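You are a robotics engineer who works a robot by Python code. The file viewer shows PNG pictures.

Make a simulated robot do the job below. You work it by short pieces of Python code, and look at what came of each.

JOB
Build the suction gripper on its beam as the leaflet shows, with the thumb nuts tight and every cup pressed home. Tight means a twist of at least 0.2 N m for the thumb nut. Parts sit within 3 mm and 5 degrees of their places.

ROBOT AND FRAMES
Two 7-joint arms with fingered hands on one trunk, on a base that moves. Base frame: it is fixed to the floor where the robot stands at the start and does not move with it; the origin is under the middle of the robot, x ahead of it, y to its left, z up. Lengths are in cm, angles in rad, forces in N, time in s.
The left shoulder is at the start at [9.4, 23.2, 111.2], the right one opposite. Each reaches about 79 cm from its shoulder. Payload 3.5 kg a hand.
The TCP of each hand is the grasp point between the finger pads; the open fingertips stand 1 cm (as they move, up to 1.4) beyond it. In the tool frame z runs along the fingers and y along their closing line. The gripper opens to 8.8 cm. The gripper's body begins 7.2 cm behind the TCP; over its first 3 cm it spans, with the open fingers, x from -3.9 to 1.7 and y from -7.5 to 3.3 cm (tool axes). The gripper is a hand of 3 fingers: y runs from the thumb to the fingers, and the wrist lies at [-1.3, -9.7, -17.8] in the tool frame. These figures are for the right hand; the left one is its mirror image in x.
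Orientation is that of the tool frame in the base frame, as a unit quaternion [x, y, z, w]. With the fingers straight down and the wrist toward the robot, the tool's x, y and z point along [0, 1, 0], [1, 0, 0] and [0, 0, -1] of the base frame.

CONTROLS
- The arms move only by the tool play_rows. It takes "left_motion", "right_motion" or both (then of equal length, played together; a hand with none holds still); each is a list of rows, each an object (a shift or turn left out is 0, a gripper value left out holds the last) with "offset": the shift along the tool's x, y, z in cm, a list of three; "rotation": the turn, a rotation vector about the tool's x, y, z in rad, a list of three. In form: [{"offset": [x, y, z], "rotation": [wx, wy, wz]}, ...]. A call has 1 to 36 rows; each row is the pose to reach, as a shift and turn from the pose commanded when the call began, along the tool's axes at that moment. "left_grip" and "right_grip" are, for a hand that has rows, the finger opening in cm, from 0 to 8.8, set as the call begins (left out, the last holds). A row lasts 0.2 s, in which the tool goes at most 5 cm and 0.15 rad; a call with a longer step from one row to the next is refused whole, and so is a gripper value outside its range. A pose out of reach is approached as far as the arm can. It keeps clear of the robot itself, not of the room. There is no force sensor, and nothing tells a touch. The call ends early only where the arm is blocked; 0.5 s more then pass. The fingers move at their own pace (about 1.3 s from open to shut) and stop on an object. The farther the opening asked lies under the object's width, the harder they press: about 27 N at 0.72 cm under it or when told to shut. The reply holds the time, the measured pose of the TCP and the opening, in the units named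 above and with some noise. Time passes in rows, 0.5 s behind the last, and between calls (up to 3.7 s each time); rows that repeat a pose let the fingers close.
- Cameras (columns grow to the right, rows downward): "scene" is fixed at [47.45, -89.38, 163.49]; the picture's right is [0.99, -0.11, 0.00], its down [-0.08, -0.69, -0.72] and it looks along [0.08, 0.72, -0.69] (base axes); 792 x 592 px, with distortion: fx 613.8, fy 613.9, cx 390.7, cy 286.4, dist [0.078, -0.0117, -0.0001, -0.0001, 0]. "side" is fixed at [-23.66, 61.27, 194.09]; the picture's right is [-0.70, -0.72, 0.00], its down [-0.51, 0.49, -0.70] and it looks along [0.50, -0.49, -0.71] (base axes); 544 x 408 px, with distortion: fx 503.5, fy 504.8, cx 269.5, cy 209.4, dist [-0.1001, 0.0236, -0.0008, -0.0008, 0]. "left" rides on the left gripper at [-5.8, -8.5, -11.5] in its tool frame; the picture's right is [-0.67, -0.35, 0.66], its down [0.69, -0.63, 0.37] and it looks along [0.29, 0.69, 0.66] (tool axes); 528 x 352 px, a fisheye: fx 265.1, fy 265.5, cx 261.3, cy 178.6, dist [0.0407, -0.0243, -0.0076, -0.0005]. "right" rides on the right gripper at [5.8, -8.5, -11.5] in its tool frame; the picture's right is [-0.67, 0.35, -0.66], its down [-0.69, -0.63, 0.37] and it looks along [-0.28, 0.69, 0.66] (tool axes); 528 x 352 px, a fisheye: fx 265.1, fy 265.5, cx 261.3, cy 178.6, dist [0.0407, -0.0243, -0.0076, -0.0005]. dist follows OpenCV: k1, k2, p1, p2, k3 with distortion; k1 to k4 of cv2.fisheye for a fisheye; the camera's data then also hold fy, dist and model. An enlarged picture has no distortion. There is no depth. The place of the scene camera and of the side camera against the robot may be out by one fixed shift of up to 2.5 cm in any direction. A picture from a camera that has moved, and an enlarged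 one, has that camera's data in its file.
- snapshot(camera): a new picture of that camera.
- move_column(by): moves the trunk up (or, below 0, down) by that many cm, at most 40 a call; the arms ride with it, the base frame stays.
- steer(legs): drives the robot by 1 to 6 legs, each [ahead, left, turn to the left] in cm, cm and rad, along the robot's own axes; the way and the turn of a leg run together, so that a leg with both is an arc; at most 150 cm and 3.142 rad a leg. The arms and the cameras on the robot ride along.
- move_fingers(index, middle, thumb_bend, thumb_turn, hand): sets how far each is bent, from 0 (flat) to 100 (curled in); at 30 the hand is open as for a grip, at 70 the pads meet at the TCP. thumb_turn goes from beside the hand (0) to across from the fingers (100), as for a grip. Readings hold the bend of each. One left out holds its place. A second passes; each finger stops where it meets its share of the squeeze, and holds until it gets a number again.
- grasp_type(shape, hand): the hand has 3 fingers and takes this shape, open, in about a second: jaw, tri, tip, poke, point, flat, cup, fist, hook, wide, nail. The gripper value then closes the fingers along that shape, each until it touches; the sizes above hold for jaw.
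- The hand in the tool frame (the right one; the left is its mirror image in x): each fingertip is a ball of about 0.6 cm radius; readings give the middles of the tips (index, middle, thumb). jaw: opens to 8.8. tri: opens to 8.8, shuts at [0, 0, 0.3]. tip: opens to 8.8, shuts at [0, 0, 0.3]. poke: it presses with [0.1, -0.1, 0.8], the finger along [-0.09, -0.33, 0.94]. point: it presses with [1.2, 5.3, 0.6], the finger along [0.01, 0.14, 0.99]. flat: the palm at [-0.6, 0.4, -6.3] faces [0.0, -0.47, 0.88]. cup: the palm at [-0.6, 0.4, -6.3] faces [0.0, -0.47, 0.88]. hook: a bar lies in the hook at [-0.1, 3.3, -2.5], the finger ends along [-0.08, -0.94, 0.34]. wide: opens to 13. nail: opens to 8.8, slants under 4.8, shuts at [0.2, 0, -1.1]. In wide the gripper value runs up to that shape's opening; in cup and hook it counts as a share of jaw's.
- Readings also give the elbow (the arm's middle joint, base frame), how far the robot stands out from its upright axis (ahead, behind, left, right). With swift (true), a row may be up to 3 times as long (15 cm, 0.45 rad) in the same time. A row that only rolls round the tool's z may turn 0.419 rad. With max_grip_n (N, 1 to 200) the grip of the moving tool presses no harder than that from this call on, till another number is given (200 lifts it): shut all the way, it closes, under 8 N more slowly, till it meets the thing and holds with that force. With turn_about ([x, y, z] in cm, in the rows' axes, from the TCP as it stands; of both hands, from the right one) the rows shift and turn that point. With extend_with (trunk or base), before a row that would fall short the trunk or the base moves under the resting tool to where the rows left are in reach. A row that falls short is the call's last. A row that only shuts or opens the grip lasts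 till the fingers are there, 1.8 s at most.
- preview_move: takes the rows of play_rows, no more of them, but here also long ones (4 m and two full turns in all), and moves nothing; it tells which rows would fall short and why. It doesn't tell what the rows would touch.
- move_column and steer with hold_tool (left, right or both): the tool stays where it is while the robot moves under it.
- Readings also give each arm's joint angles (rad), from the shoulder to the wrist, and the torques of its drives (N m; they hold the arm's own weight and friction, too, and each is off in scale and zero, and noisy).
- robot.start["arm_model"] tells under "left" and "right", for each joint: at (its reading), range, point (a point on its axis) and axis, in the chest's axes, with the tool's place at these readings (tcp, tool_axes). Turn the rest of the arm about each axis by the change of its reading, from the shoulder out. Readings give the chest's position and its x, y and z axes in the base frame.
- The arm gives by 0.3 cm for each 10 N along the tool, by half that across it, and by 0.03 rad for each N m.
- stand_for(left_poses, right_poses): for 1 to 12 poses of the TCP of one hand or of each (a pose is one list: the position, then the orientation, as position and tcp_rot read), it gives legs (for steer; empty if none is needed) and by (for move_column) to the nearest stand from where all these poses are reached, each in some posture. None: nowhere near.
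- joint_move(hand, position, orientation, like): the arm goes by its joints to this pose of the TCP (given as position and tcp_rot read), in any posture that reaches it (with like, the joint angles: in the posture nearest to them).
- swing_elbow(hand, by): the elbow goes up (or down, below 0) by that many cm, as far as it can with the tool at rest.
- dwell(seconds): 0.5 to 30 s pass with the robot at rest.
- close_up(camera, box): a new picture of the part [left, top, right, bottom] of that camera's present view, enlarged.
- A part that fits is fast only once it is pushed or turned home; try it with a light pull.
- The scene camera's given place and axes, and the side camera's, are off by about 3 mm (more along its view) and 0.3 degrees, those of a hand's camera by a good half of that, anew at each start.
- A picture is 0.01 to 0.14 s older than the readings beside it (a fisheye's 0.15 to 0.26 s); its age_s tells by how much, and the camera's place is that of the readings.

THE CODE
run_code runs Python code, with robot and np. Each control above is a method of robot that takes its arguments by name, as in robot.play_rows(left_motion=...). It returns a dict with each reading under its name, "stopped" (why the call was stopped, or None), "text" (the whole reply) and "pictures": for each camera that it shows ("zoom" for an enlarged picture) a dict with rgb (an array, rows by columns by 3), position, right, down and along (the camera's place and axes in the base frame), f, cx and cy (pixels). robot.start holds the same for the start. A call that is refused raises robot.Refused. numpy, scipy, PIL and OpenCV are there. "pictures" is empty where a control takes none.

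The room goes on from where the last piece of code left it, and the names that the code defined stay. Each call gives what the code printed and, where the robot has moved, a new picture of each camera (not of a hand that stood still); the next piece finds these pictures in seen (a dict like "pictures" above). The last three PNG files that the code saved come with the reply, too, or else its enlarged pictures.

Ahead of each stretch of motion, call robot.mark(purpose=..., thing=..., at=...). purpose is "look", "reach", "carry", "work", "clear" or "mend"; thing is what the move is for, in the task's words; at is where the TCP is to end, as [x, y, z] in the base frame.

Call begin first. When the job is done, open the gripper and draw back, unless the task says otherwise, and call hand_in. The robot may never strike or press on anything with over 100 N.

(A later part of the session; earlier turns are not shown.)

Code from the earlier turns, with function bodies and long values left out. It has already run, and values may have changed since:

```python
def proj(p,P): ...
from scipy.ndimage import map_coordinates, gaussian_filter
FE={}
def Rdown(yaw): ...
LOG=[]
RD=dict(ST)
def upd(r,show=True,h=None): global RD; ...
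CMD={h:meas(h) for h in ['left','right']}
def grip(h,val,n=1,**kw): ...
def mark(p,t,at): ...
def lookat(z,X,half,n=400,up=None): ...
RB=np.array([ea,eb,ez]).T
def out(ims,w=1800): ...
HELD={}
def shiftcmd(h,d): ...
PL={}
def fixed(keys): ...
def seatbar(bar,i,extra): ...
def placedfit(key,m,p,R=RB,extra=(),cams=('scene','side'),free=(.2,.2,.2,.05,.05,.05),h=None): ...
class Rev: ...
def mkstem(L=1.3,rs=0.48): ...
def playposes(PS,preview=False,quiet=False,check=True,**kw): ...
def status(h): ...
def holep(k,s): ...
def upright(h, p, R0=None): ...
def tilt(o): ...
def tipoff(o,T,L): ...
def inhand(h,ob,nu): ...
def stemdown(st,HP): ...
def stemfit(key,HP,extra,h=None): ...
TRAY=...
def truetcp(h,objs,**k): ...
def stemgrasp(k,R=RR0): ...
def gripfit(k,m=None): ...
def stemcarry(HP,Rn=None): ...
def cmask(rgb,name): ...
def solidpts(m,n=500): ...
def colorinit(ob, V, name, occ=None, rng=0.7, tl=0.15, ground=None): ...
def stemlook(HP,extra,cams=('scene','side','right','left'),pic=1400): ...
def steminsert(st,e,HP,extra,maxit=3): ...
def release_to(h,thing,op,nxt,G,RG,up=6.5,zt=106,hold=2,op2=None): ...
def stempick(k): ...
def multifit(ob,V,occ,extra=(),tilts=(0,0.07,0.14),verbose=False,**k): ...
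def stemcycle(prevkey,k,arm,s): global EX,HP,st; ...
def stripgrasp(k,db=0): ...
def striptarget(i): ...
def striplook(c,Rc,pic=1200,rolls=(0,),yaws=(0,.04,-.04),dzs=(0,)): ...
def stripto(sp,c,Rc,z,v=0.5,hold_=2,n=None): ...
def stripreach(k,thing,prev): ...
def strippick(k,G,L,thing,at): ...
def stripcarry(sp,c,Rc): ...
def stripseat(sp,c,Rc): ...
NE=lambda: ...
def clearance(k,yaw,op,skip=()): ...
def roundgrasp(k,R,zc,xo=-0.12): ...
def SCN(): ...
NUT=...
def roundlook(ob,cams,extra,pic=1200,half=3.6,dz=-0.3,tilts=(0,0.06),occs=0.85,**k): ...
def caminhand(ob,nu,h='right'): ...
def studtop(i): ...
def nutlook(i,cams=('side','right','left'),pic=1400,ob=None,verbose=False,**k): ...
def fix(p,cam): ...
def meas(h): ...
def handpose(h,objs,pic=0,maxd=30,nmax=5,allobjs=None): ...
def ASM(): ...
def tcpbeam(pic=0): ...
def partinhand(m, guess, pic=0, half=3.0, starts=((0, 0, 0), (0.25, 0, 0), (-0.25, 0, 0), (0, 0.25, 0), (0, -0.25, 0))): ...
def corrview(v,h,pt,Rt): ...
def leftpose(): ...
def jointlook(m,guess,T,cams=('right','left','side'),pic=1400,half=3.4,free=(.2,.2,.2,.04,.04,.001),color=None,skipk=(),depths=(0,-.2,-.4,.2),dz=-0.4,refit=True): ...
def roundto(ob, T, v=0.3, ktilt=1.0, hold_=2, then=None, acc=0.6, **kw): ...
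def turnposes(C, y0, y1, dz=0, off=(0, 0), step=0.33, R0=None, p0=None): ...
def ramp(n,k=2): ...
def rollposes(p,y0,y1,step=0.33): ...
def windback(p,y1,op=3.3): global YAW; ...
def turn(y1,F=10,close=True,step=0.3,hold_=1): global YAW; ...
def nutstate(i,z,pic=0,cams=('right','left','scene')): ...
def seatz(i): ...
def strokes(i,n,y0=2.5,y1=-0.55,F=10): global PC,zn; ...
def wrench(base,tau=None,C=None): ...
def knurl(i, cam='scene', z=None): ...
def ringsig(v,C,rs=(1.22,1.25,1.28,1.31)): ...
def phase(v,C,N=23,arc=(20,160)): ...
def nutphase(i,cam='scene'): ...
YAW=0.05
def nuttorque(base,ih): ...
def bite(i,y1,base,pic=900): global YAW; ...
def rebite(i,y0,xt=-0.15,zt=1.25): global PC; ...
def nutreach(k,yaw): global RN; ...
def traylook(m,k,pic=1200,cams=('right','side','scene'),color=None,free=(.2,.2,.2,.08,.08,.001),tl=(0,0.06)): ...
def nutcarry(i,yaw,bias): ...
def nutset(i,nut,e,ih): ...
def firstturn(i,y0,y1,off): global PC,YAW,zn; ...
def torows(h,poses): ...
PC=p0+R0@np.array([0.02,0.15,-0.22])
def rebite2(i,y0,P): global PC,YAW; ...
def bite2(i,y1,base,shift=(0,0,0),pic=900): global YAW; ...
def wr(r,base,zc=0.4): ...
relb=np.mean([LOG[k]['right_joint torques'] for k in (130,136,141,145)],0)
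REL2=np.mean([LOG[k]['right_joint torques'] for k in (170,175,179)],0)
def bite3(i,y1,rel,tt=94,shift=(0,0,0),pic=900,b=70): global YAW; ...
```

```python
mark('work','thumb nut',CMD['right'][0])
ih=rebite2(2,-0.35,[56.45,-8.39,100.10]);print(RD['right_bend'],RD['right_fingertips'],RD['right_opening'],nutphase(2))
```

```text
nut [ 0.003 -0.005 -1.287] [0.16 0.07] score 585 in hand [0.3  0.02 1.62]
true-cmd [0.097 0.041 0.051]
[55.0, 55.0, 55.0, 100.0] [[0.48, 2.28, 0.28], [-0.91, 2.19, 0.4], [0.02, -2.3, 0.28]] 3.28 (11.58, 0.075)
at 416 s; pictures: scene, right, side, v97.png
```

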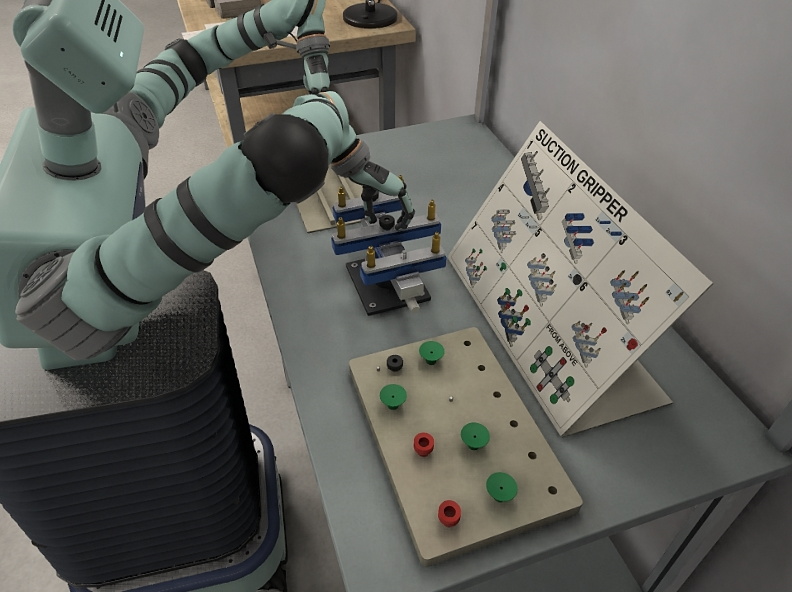

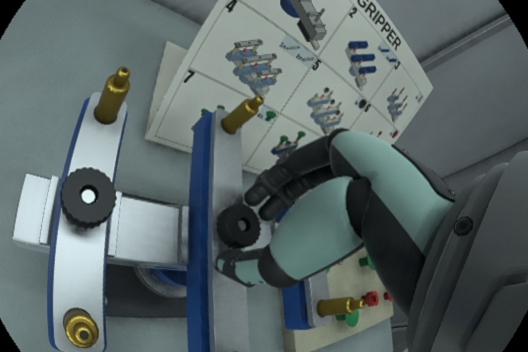

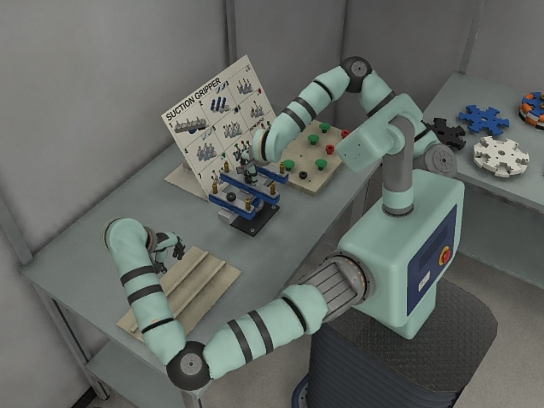

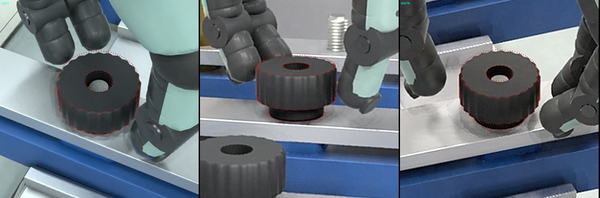

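```python
def bite3(i,y1,rel,tt=94,shift=(0,0,0),pic=900,b=85,step=0.23):
    global YAW
    mark('work','thumb nut',CMD['right'][0]);ph0=nutphase(i)
    upd(robot.move_fingers(index=b,middle=b,thumb_bend=b,thumb_turn=tt,hand='right'));print('closed',RD['right_bend'],RD['right_fingertips'],nutphase(i),RD['right_joint torques'])
    tp=np.array(RD['right_fingertips'])
    if tp[2,1]>-0.9 or tp[2,0]>1.4:print('thumb off');nutstate(i,seatz(i),pic=pic);return
    p0=CMD['right'][0];y_=YAW;sh=np.array(shift,float);n=int(np.ceil(abs(y1-y_)/0.149))
    playposes({'right':[(p0+sh*min(1,1.5*t),Rdown(y_+(y1-y_)*t)) for t in np.linspace(0,1,n+1)[1:]]},quiet=True);YAW=y1
    r=LOG[-1];print('tau',r['right_joint torques'],'tips',r['right_fingertips'],r['right_bend'])
    z,ih,ob=nutstate(i,seatz(i),pic=pic)
    grip('right',3.3,n=3,quiet=True);print('released',RD['right_joint torques'],RD['right_bend'],'phase',ph0,'->',nutphase(i))
    print('wrench',wr(r,rel)[0].round(2),wr(r,RD['right_joint torques'])[0].round(2))
bite3(2,-0.79,REL2,tt=93,shift=(-0.05,0.0,-0.2))
```

```text
closed [61.0, 70.0, 64.0, 95.0] [[0.77, 1.52, 0.35], [-0.91, 1.02, -0.06], [1.07, -1.41, 0.17]] (10.75, 0.034) [13.8, 4.56, 5.26, -3.77, -0.95, 0.34, 0.41]
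tau [11.99, 3.25, 4.9, -1.5, 1.19, 0.34, -0.12] tips [[0.66, 1.2, 0.19], [-0.83, 0.88, -0.06], [1.8, -0.78, -0.01]] [65.0, 71.0, 66.0, 90.0]
   nut [ 0.004 -0.036 -1.308] [-0.12  1.18] score 262 in hand [ 0.14 -0.    1.53]
released [12.14, 6.04, 3.14, -3.76, -0.36, -0.3, 0.09] [52.0, 55.0, 55.0, 96.0] phase (11.57, 0.076) -> (14.37, 0.074)
wrench [-4.94 -6.79  0.87 -0.04 -0.    0.01] [-5.08 -6.75  0.64 -0.06  0.   -0.  ]
at 419 s; pictures: scene, right, side, v98.png
```

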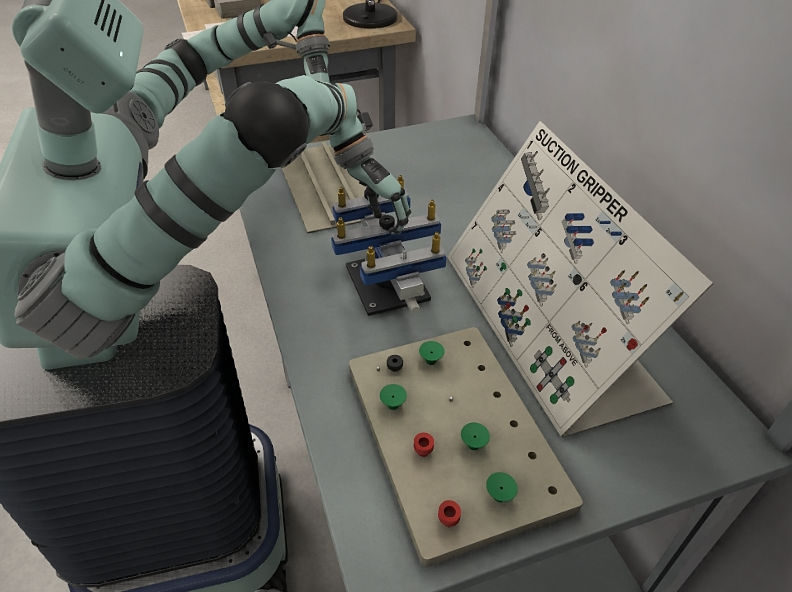

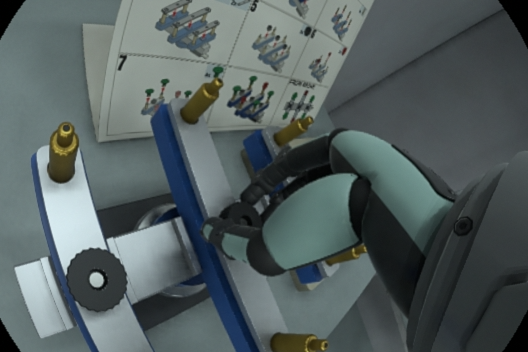

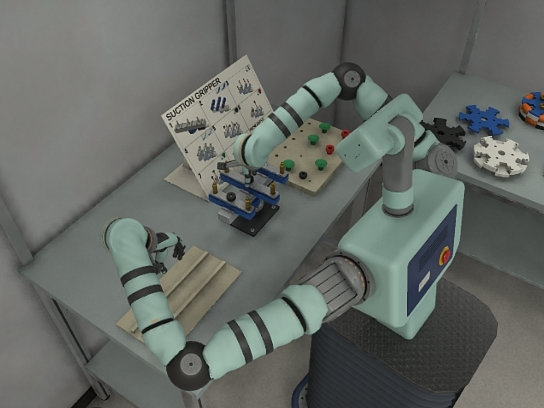

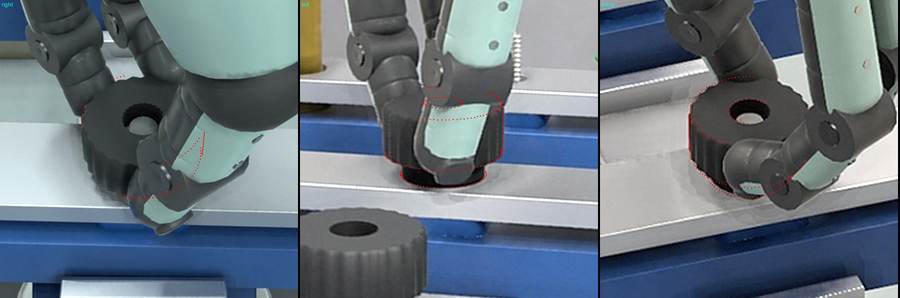

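```python
import glob
import json,re
from PIL import Image
fs=glob.glob('pics/*_zoom.json');num=lambda f:int(re.search(r'(\d+)_',f).group(1));fs=sorted(fs,key=num)
for f in fs[-16:]:
    j=json.load(open(f));print(f,{k:(np.round(v,2).tolist() if k in('position','f') else None) for k,v in j.items() if k in('position','f')})
print(j)
```

```text
pics/2442_zoom.json {'position': [50.68, -0.07, 111.21], 'f': 762.4}
pics/2444_zoom.json {'position': [47.45, -89.38, 163.49], 'f': 3686.1}
pics/2447_zoom.json {'position': [47.45, -89.38, 163.49], 'f': 3686.1}
pics/2450_zoom.json {'position': [47.45, -89.38, 163.49], 'f': 3686.1}
pics/2454_zoom.json {'position': [54.8, 1.56, 110.99], 'f': 258.1}
pics/2455_zoom.json {'position': [54.8, 1.56, 110.99], 'f': 409.3}
pics/2456_zoom.json {'position': [54.8, 1.56, 110.99], 'f': 603.2}
pics/2457_zoom.json {'position': [54.8, 1.56, 110.99], 'f': 931.5}
pics/2459_zoom.json {'position': [54.8, 1.56, 110.99], 'f': 898.3}
pics/2461_zoom.json {'position': [39.0, 32.8, 112.39], 'f': 1224.1}
pics/2463_zoom.json {'position': [39.0, 32.8, 112.39], 'f': 1215.8}
pics/2464_zoom.json {'position': [39.0, 32.8, 112.39], 'f': 1141.6}
pics/2465_zoom.json {'position': [39.0, 32.8, 112.39], 'f': 1248.1}
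pics/2466_zoom.json {'position': [39.0, 32.8, 112.39], 'f': 1103.2}
pics/2468_zoom.json {'position': [47.45, -89.38, 163.49], 'f': 3686.1}
pics/2472_zoom.json {'position': [47.45, -89.38, 163.49], 'f': 3686.1}
{'position': [47.45, -89.38, 163.49], 'right': [0.9939, -0.1102, 0.0], 'down': [-0.0762, -0.6877, -0.722], 'along': [0.0796, 0.7176, -0.6919], 'f': 3686.1, 'cx': 417.9, 'cy': 697.4, 'age_s': 0.043}
at 419 s; pictures: none, as the robot has not moved
```

```python
def loadz(f,cam='scene'):
    j=json.load(open(f));j={k:(np.array(v) if isinstance(v,list) else v) for k,v in j.items()};j['rgb']=np.array(Image.open(f.replace('.json','.png')).convert('RGB'));return fix(j,cam)
C=studtop(2)+[0,0,seatz(2)+1.63]
sc=[f for f in fs if abs(json.load(open(f))['position'][1]+89.38)<0.1][-7:]
ims=[]
for f in sc:
    z=loadz(f);v=lookat(z,C,1.9,600);print(f,phase(v,C));ims.append(Image.fromarray(np.clip(v['rgb'].astype(float)*2.2,0,255).astype(np.uint8)))
out(ims[-4:],1800)
```

```text
pics/2417_zoom.json (11.41, 0.075)
pics/2436_zoom.json (11.44, 0.069)
pics/2444_zoom.json (11.57, 0.075)
pics/2447_zoom.json (11.56, 0.076)
pics/2450_zoom.json (10.74, 0.034)
pics/2468_zoom.json (9.31, 0.013)
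pics/2472_zoom.json (14.37, 0.074)
at 419 s; pictures: v99.png
```

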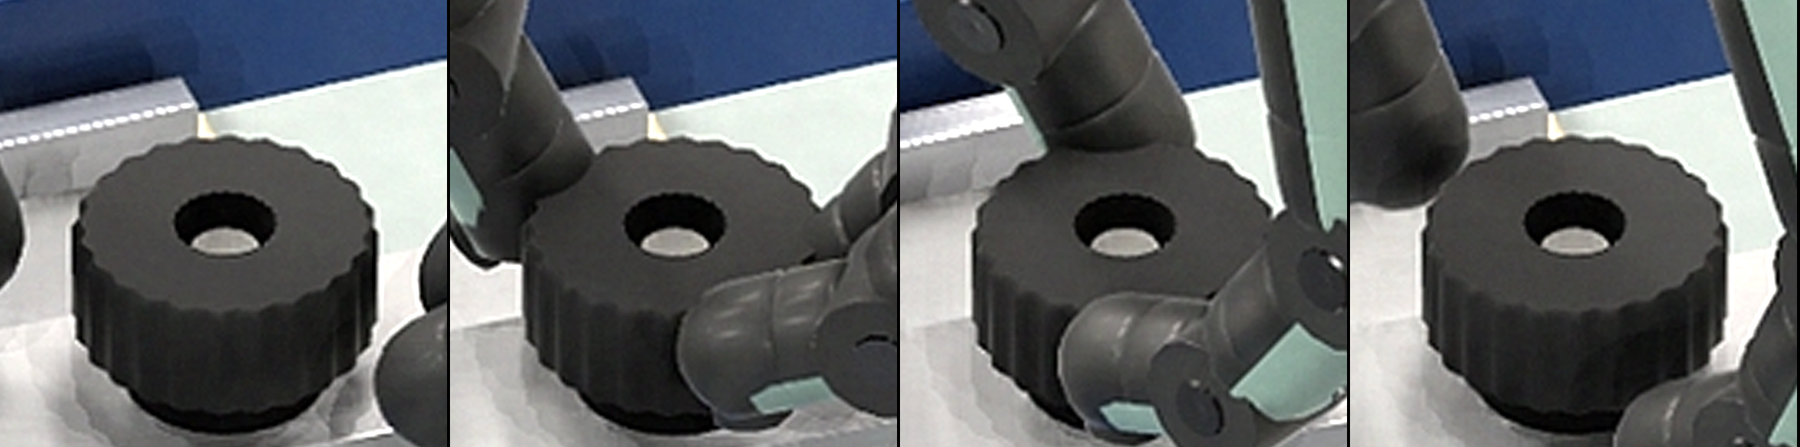

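```python
def unwrap(v,C,r=1.27,zs=np.linspace(0.15,-1.2,60),a=np.arange(150,330,0.25)):
    g=v['rgb'].astype(float).mean(-1);t=np.radians(a);o=[]
    for z in zs:
        u=proj(v,C+np.c_[r*np.cos(t),r*np.sin(t),0*t+z]);o.append(map_coordinates(g,[u[:,1],u[:,0]],order=1))
    return np.array(o),a
U=[];
for f in sc[-4:]:
    v=lookat(loadz(f),C,1.9,900);u,a=unwrap(v,C);U.append(u)
    s=u[15:50].mean(0);s=s-gaussian_filter(s,30);m=(a>190)&(a<240);w=np.hanning(m.sum());Z=(w*s[m]*np.exp(-1j*23*np.radians(a[m]))).sum()/w.sum();print(f,np.degrees(-np.angle(Z))/23%(360/23),abs(Z))
    t,s=ringsig(v,C);s=s-gaussian_filter(s,16,mode='wrap')
    for lo,hi in [(25,60),(125,165)]:
        m=(np.degrees(t)>lo)&(np.degrees(t)<hi);w=np.hanning(m.sum());Z=(w*s[m]*np.exp(-1j*23*t[m])).sum()/w.sum();print('   rim',lo,hi,round(np.degrees(-np.angle(Z))/23%(360/23),2),round(abs(Z),3))
im=np.clip(np.vstack([np.repeat(u,2,0) for u in U])*5,0,255).astype(np.uint8);Image.fromarray(im).resize((1440,960)).save('unw.png')
```

```text
pics/2447_zoom.json 9.898504696347727 1.7631308665568377
   rim 25 60 12.38 0.108
   rim 125 165 8.42 0.027
pics/2450_zoom.json 9.520622316678022 1.75085069837363
   rim 25 60 11.25 0.067
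   rim 125 165 1.02 0.006
pics/2468_zoom.json 12.642821984080806 2.153101605936404
   rim 25 60 0.14 0.069
   rim 125 165 0.92 0.021
pics/2472_zoom.json 13.393467402753542 1.7173595104902557
   rim 25 60 15.38 0.109
   rim 125 165 7.16 0.027
at 419 s; pictures: unw.png
```

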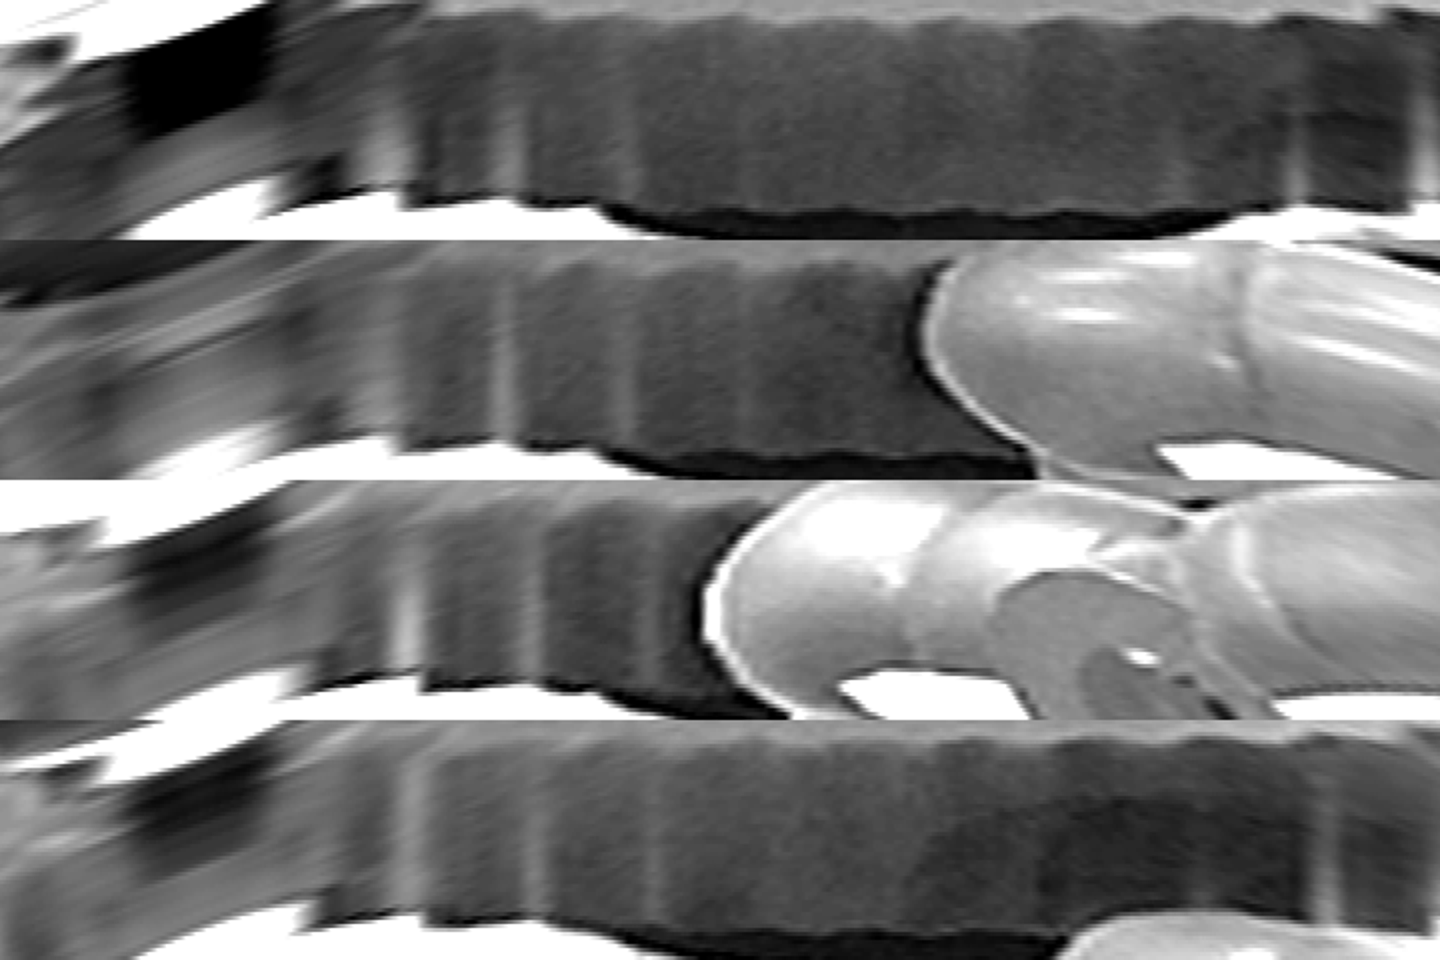

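```python
PL['n2']={'m':NUT,'p':studtop(2)+[0,0,-1.305],'R':RB.copy()}
print(TRAY.keys(),{k:np.round(FE[k],2) for k in TRAY})
for y in np.arange(0.2,2.3,0.2):print(round(y,1),clearance('n1',y,3.6))
```

```text
dict_keys(['n1', 'g1', 'g2', 'g3', 'g4', 'r1', 'r2']) {'n1': array([ 55.58, -29.61,  89.06]), 'g1': array([ 61.44, -28.99,  89.57]), 'g2': array([ 54.49, -36.72,  89.57]), 'g3': array([ 64.98, -44.59,  89.57]), 'g4': array([ 66.75, -52.38,  89.57]), 'r1': array([ 57.78, -44.84,  89.81]), 'r2': array([ 59.51, -54.9 ,  89.81])}
0.2 -0.3
0.4 -0.45
0.6 -0.27
0.8 0.19
1.0 0.81
1.2 1.37
1.4 1.25
1.6 1.34
1.8 1.62
2.0 1.58
2.2 1.14
at 419 s; pictures: none, as the robot has not moved
```

```python
ih,Rl=nutreach('n1',1.3)
nut,ih=traylook(NUT,'n1');print(ih)
```

```text
right t 426.1 pos [ 55.7  -29.4   89.23] err [ 0.23  0.18 -0.16] [ 0.  0. -4.] open 3.53 q [ 1.4   1.46 -1.29  2.01  2.12 -0.87 -0.25] tips [[0.48, 2.43, 0.3], [-0.99, 2.38, 0.26], [-0.01, -2.43, 0.34]]
nut in hand [ 0.04  -0.178  0.076] true-cmd [ 0.202  0.128 -0.244]
[61.0, 62.0, 63.0, 100.0] [[0.47, 1.51, 0.45], [-0.89, 1.49, 0.43], [0.12, -1.69, 0.34]]
in hand [ 0.019 -0.137  1.38 ] [-0.764 -0.991] 120.8243383251712
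n1 [-0.124 -0.012  0.049] [ 0.93 -2.73] in hand [-0.21  0.28  1.63] [-2.2 -1.5] true-cmd [-0.29 -0.3   0.33] score 198
(array([-0.21 ,  0.282,  1.634]), array([[-0.877,  0.48 , -0.038],
       [ 0.481,  0.876, -0.026],
       [ 0.021, -0.041, -0.999]]))
at 428 s; pictures: scene, right, side, v100.png, v101.png
```

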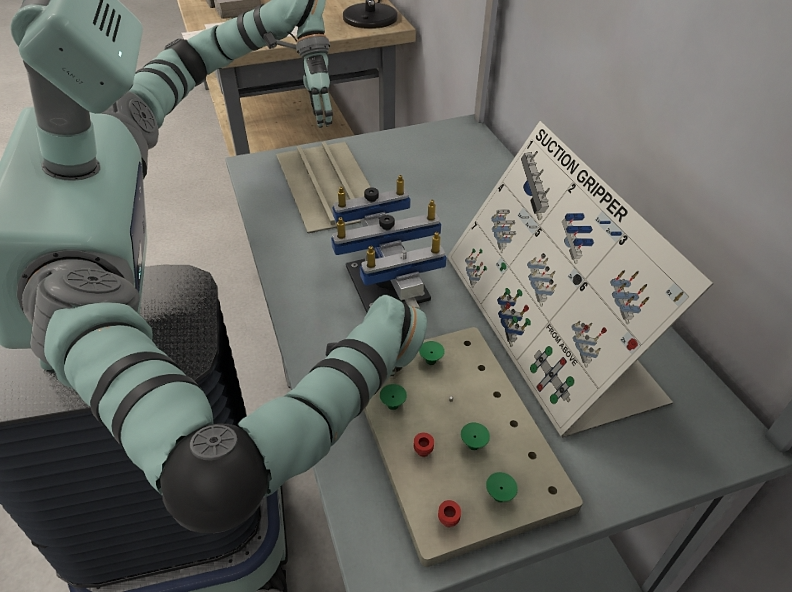

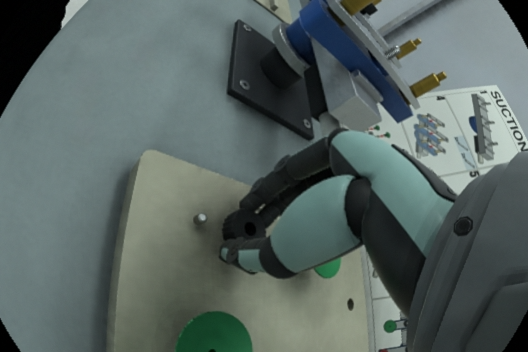

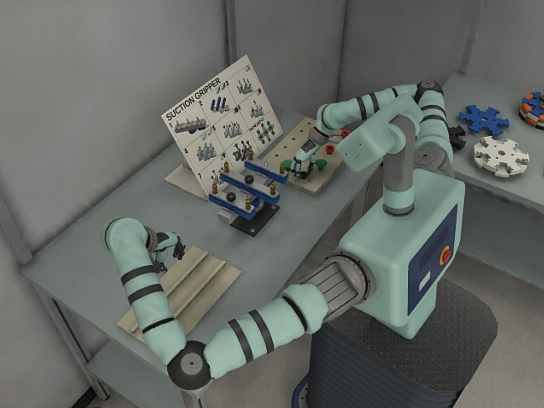

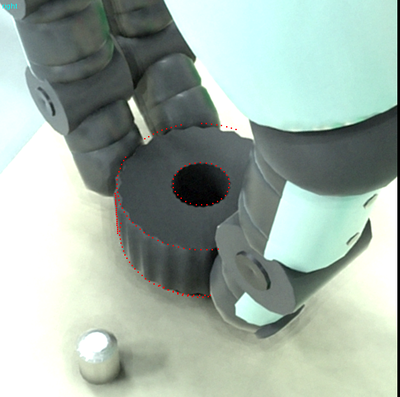

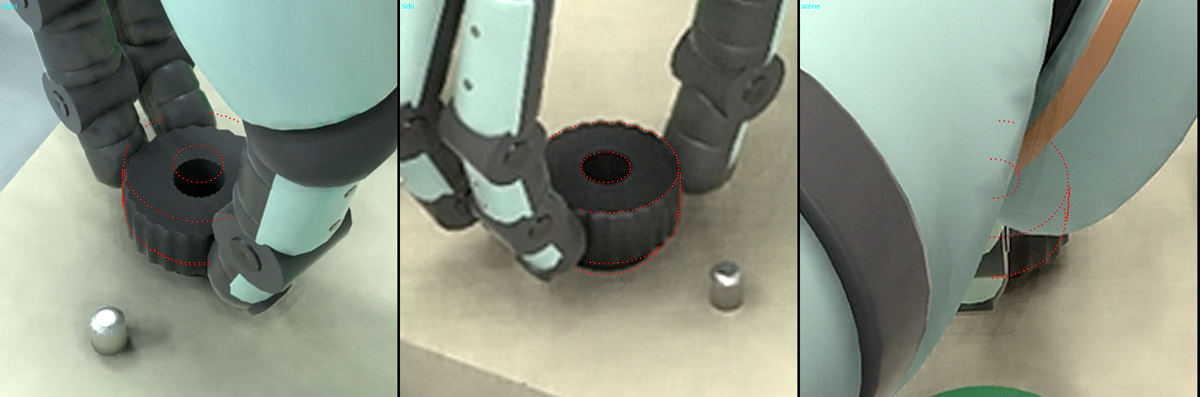

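```python
pl,Rl,o=partinhand(NUT,(np.array([0,-0.1,1.38]),np.diag([1,-1,-1.])),pic=500);print(pl,np.degrees(Rl[:2,2]),o['score'],RD['right_fingertips'])
print(HELD['right'][1:])
```

```text
[-0.098 -0.011  1.669] [-1.116  0.931] 113.06853320979457 [[0.47, 1.51, 0.45], [-0.89, 1.49, 0.43], [0.12, -1.69, 0.34]]
(array([-0.214,  0.293,  1.632]), array([[-0.88 ,  0.474, -0.037],
       [ 0.475,  0.879, -0.034],
       [ 0.016, -0.048, -0.999]]))
at 428 s; pictures: v102.png
```

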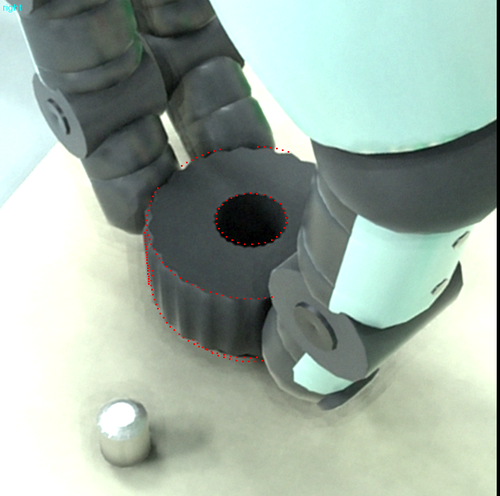

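```python
ih=(pl,np.diag([1,-1,-1.]));HELD['right']=(NUT,)+ih
nutcarry(3,2.1,bias=np.array([0,0.1,0]))
print([l for l in LOG[-1]['text'].split('\n') if 'allow' in l])
nut,e,ih,tp=jointlook(NUT,ih,studtop(3),depths=(0,-.2,.2),free=(.2,.2,.2,.08,.08,.001))
```

```text
right t 432.0 pos [ 58.61 -15.81 101.99] err [ 0.14  0.46 -0.2 ] [-4.  1. -1.] open 1.77 q [ 1.69  0.87 -1.06  1.39  2.74 -1.8  -0.51] tips [[0.6, 1.4, 0.4], [-0.89, 1.42, 0.42], [-0.02, -1.83, 0.38]]
["right joints allow a turn about the tool's z of: [3.491, -0.175]"]
off [0.327 0.338 0.62 ] tilt [ 1.93 -0.51] score [269, 290, 192] in hand [-0.18 -0.    1.5 ] [-1.5 -1.4] true-cmd [ 0.18  0.27 -0.25]
at 432 s; pictures: scene, right, side, v103.png
```

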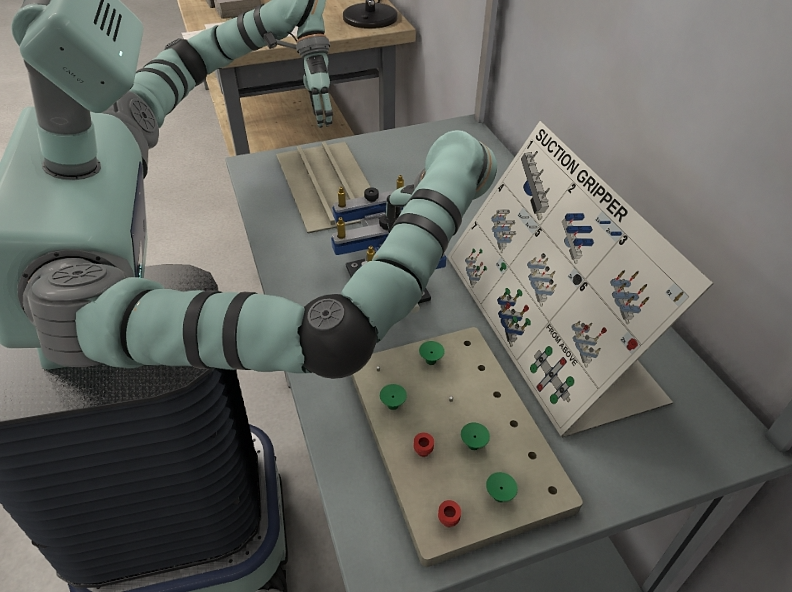

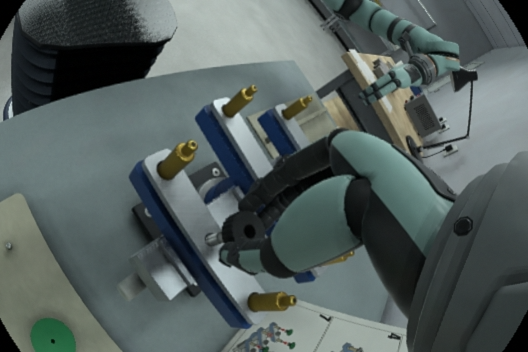

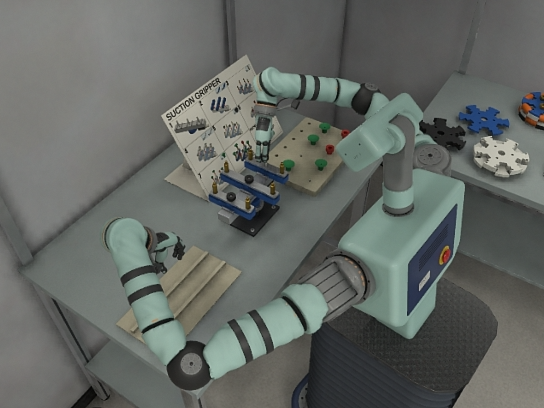

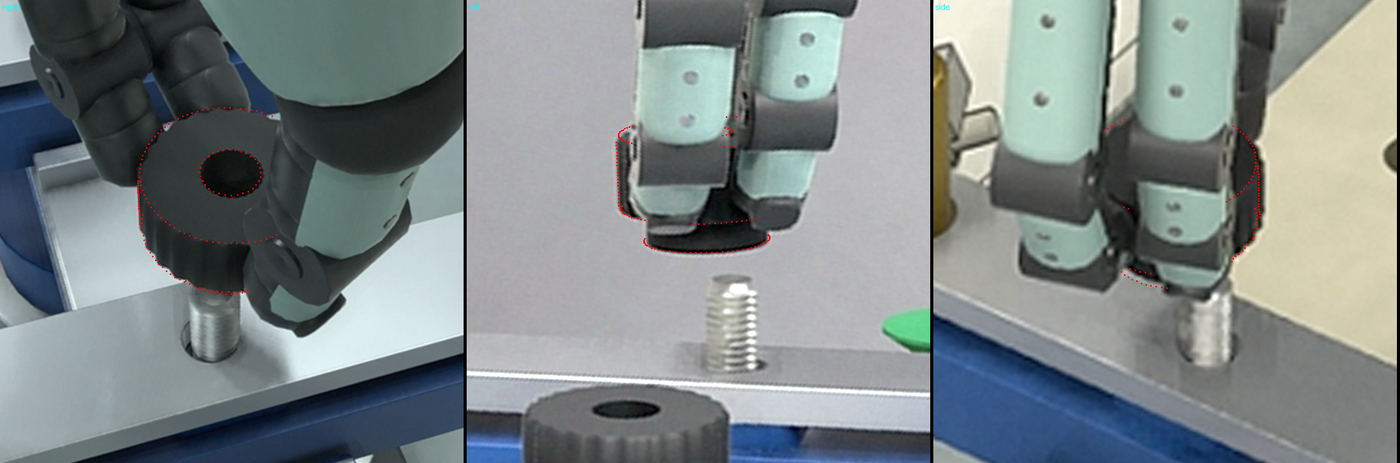

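```python
mark('carry','thumb nut',studtop(3)+[0,0,0.7])
nut,e,ih,tp=nutset(3,nut,e,ih)
```

```text
off [ 0.003 -0.099  0.169] tilt [ 1.11 -1.6 ] score [270, 279, 243] in hand [-0.3   0.11  1.57] [-1.7 -2.9] true-cmd [ 0.15  0.01 -0.2 ]
off [ 0.049  0.018 -0.453] tilt [0.34 0.48] score [277, 238] in hand [-0.21 -0.07  1.57] [-1.9 -1.7] true-cmd [ 0.18  0.27 -0.16]
off [-0.054  0.041 -0.784] tilt [ 2.52 -1.42] score [297, 236] in hand [-0.1   0.17  1.59] [-3.5 -4.1] true-cmd [ 0.29  0.11 -0.02]
at 436 s; pictures: scene, right, side, v104.png
```

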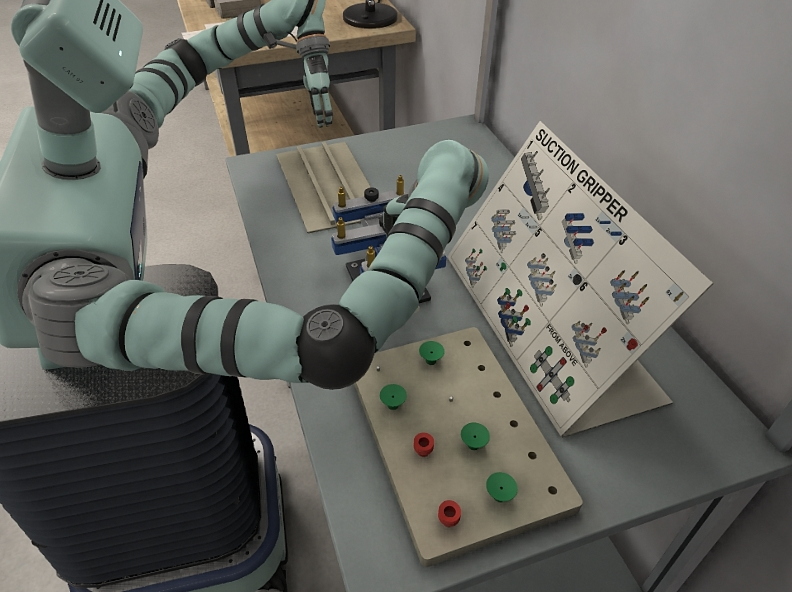

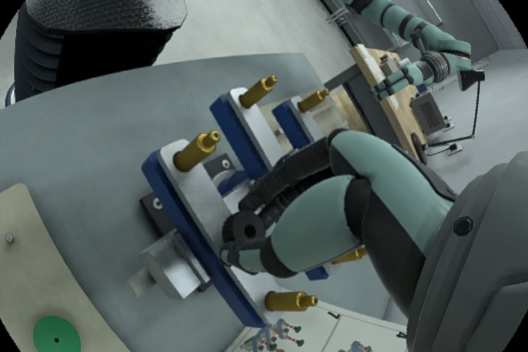

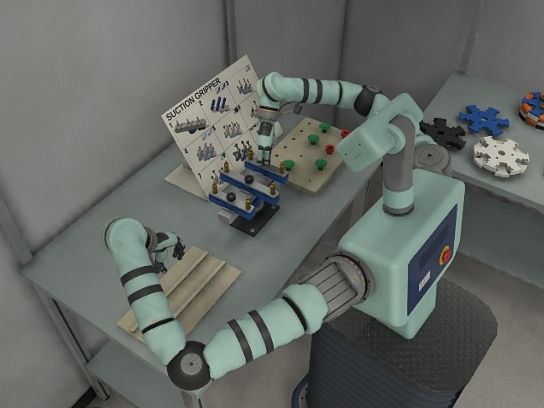

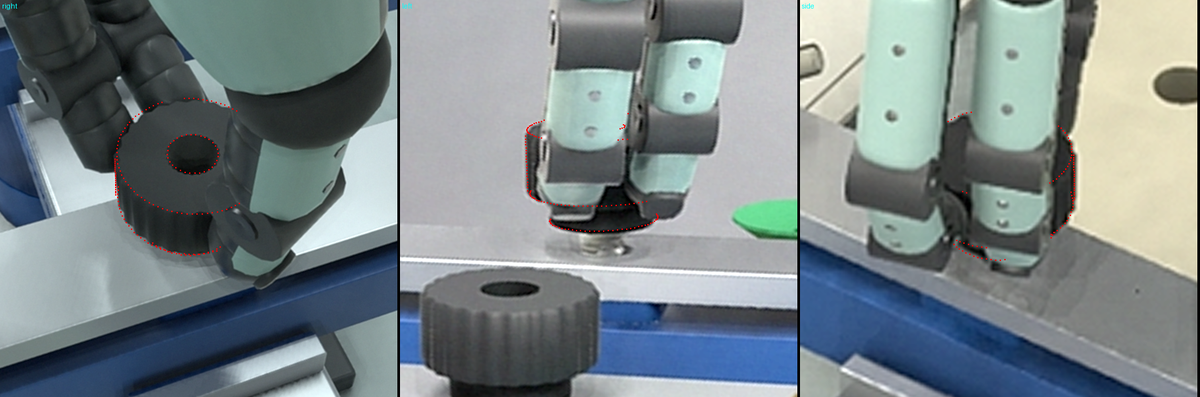

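```python
ih=firstturn(3,2.1,-1.0,off=np.array([0.22,0.13]));print(RD['right_joint torques'],[l for l in LOG[-1]['text'].split('\n') if 'allow' in l])
```

```text
right t 441.6 pos [ 58.63 -16.12 100.54] err [ 0.29  0.34 -0.08] [ 0.  0. -1.] open 1.81 q [ 2.45  0.6  -2.02  1.65  2.43 -1.84  2.96] tips [[0.59, 1.44, 0.32], [-0.86, 1.36, 0.42], [-0.1, -1.63, 0.39]]
   nut [-0.002 -0.013 -0.863] [0.31 0.16] score 374 in hand [-0.07 -0.03  1.5 ]
[14.02, 3.92, 3.6, -3.42, -0.29, -0.38, 0.08] ["right joints allow a turn about the tool's z of: [0.349, -3.316]"]
at 442 s; pictures: scene, right, side, v105.png
```

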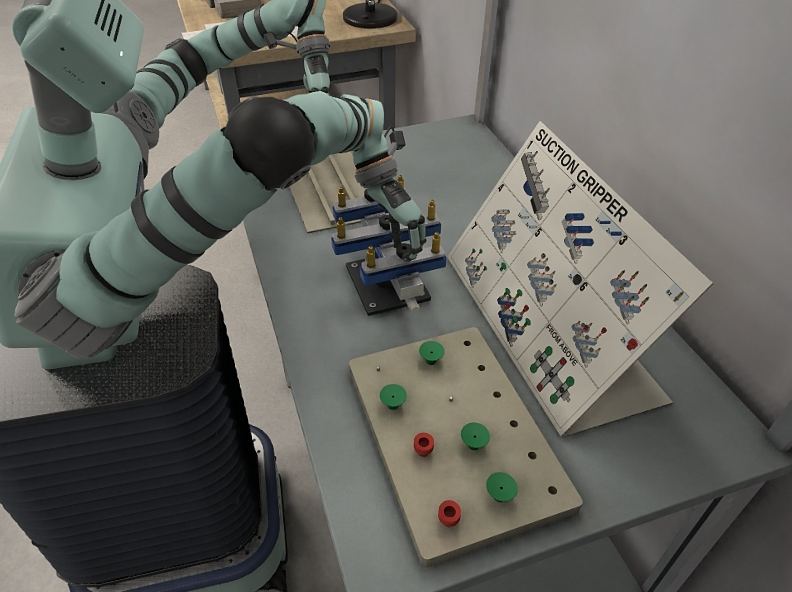

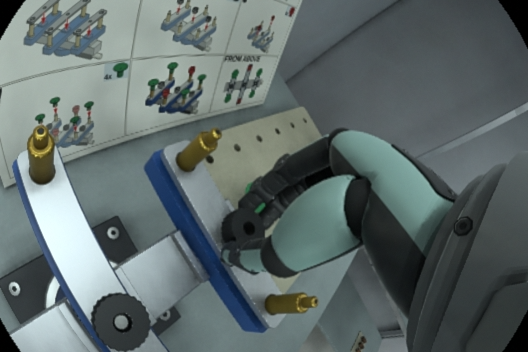

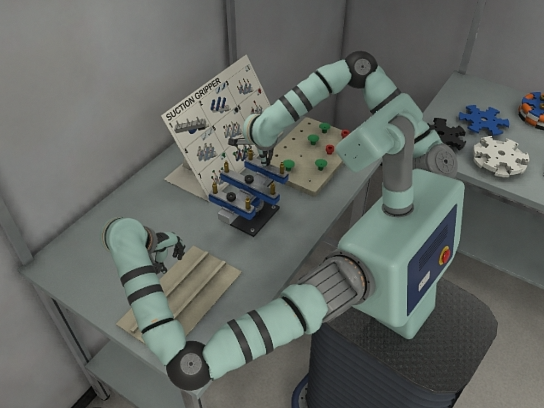

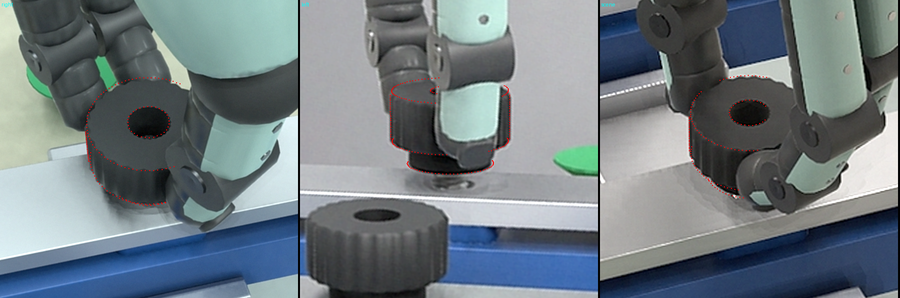

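```python
TAU=[RD['right_joint torques']];mark('work','thumb nut',PC);strokes(3,6,2.1,-1.0)
```

```text
t 449.4 yaw -1.0 tau [14.45, 3.71, 4.53, -4.1, -0.72, 0.29, 0.26] tips [[0.52, 1.45, 0.29], [-0.93, 1.25, 0.31], [-0.06, -1.65, 0.19]] open 1.82
   nut [-0.002 -0.007 -0.928] [0.11 0.23] score 359 in hand [-0.01  0.    1.31]
t 457.2 yaw -1.0 tau [13.42, 3.14, 4.08, -4.35, -0.48, 0.32, 0.19] tips [[0.52, 1.56, 0.45], [-0.91, 1.32, 0.4], [-0.06, -1.76, 0.19]] open 1.68
   nut [ 0.019 -0.035 -0.984] [-0.56  1.02] score 390 in hand [ 0.   -0.09  1.21]
t 464.8 yaw -1.0 tau [13.91, 4.22, 3.39, -4.32, -0.62, -0.15, 0.16] tips [[0.61, 1.5, 0.29], [-0.89, 1.47, 0.32], [-0.03, -1.68, 0.24]] open 1.84
   nut [-0.009 -0.013 -1.041] [0.44 0.25] score 372 in hand [-0.06  0.1   1.36]
t 472.6 yaw -1.0 tau [14.25, 4.24, 3.4, -5.31, -1.01, -0.14, 0.29] tips [[0.47, 1.45, 0.36], [-1.01, 1.3, 0.29], [-0.18, -1.66, 0.2]] open 1.74
   nut [-0.005 -0.015 -1.105] [0.27 0.51] score 356 in hand [0.02 0.09 1.42]
t 480.3 yaw -1.0 tau [13.25, 3.17, 3.59, -4.64, -0.65, 0.42, 0.27] tips [[0.53, 1.53, 0.44], [-0.99, 1.25, 0.28], [-0.12, -1.7, 0.28]] open 1.51
   nut [ 0.014 -0.027 -1.161] [-0.33  0.95] score 370 in hand [-0.27 -0.01  1.61]
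t 488.1 yaw -1.0 tau [13.45, 3.29, 3.66, -3.47, -0.11, 0.06, 0.11] tips [[0.5, 1.48, 0.41], [-0.88, 1.4, 0.35], [0.05, -1.69, 0.29]] open 1.56
   nut [-0.001 -0.    -1.221] [ 0.23 -0.04] score 357 in hand [-0.18 -0.14  1.55]
at 488 s; pictures: scene, right, side, v106.png
```

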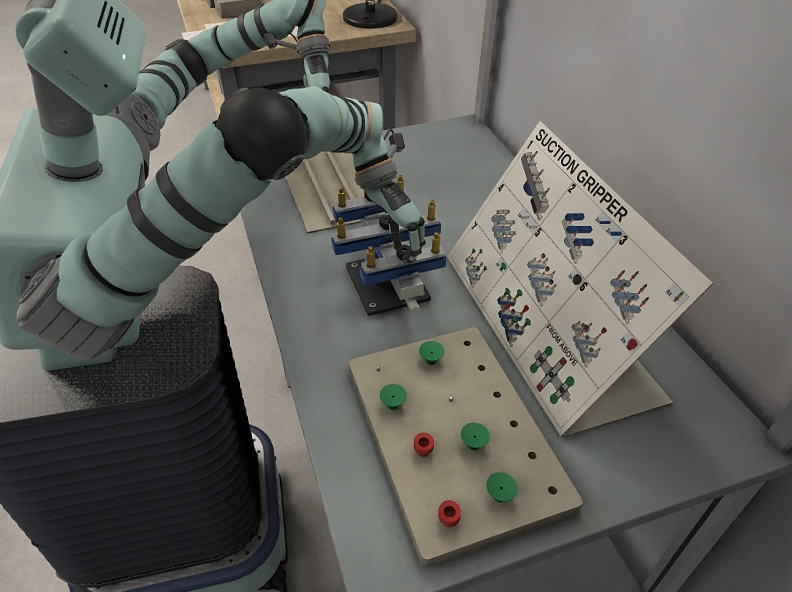

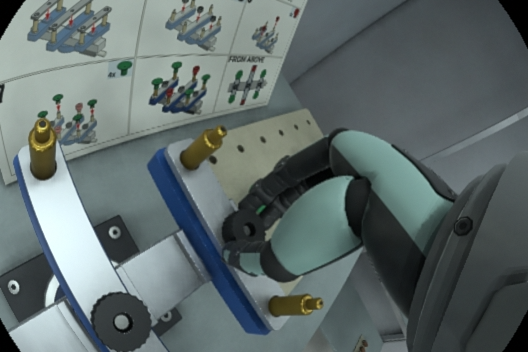

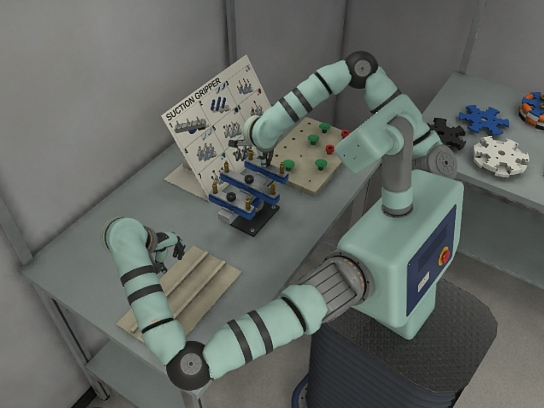

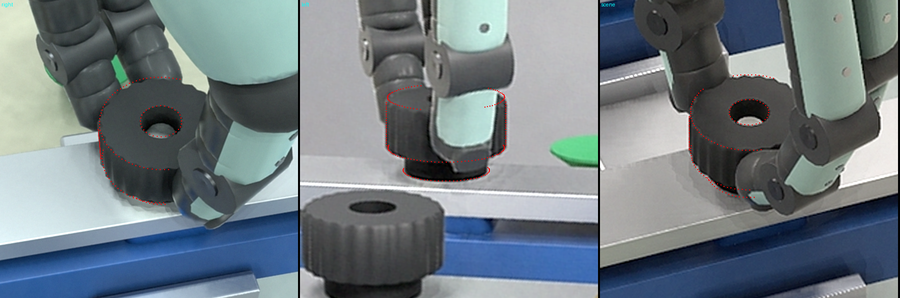

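```python
PC=PC-[0,0,0.07];strokes(3,1,2.1,-1.0)
BASE3=np.mean(TAU[1:],0)
PC=PC-[0,0,0.03];windback(PC,1.4);turn(-1.0,F=18,step=0.22,hold_=0);r3=LOG[-1]
z,ih,ob=nutstate(3,-1.3,pic=900)
grip('right',3.3,n=2,quiet=True);REL3=np.array(RD['right_joint torques']);print(REL3,wr(r3,REL3)[0].round(2),nutphase(3));z,ih,ob=nutstate(3,-1.3)
```

```text
t 495.9 yaw -1.0 tau [13.88, 3.21, 4.33, -4.43, -0.39, 0.43, 0.23] tips [[0.5, 1.52, 0.38], [-1.01, 1.31, 0.26], [-0.04, -1.79, 0.24]] open 1.8
   nut [ 0.011 -0.02  -1.282] [-0.45  0.83] score 363 in hand [-0.02  0.03  1.33]
t 503.7 yaw -1.0 tau [13.27, 3.77, 3.35, -3.14, 0.22, -0.25, 0.08] tips [[0.52, 1.46, 0.33], [-0.82, 1.4, 0.34], [-0.22, -1.66, 0.26]] open 1.96
   nut [-0.002  0.025 -1.316] [ 0.36 -1.05] score 380 in hand [-0.19  0.04  1.5 ]
[12.9   4.7   2.73 -3.51 -0.4  -0.34  0.09] [-2.6  -2.32 -1.09 -0.03 -0.01  0.11] (8.56, 0.074)
   nut [ 0.006  0.018 -1.302] [ 0.29 -0.41] score 419 in hand [-0.04 -0.03  1.46]
at 505 s; pictures: scene, right, side, v107.png, v108.png
```

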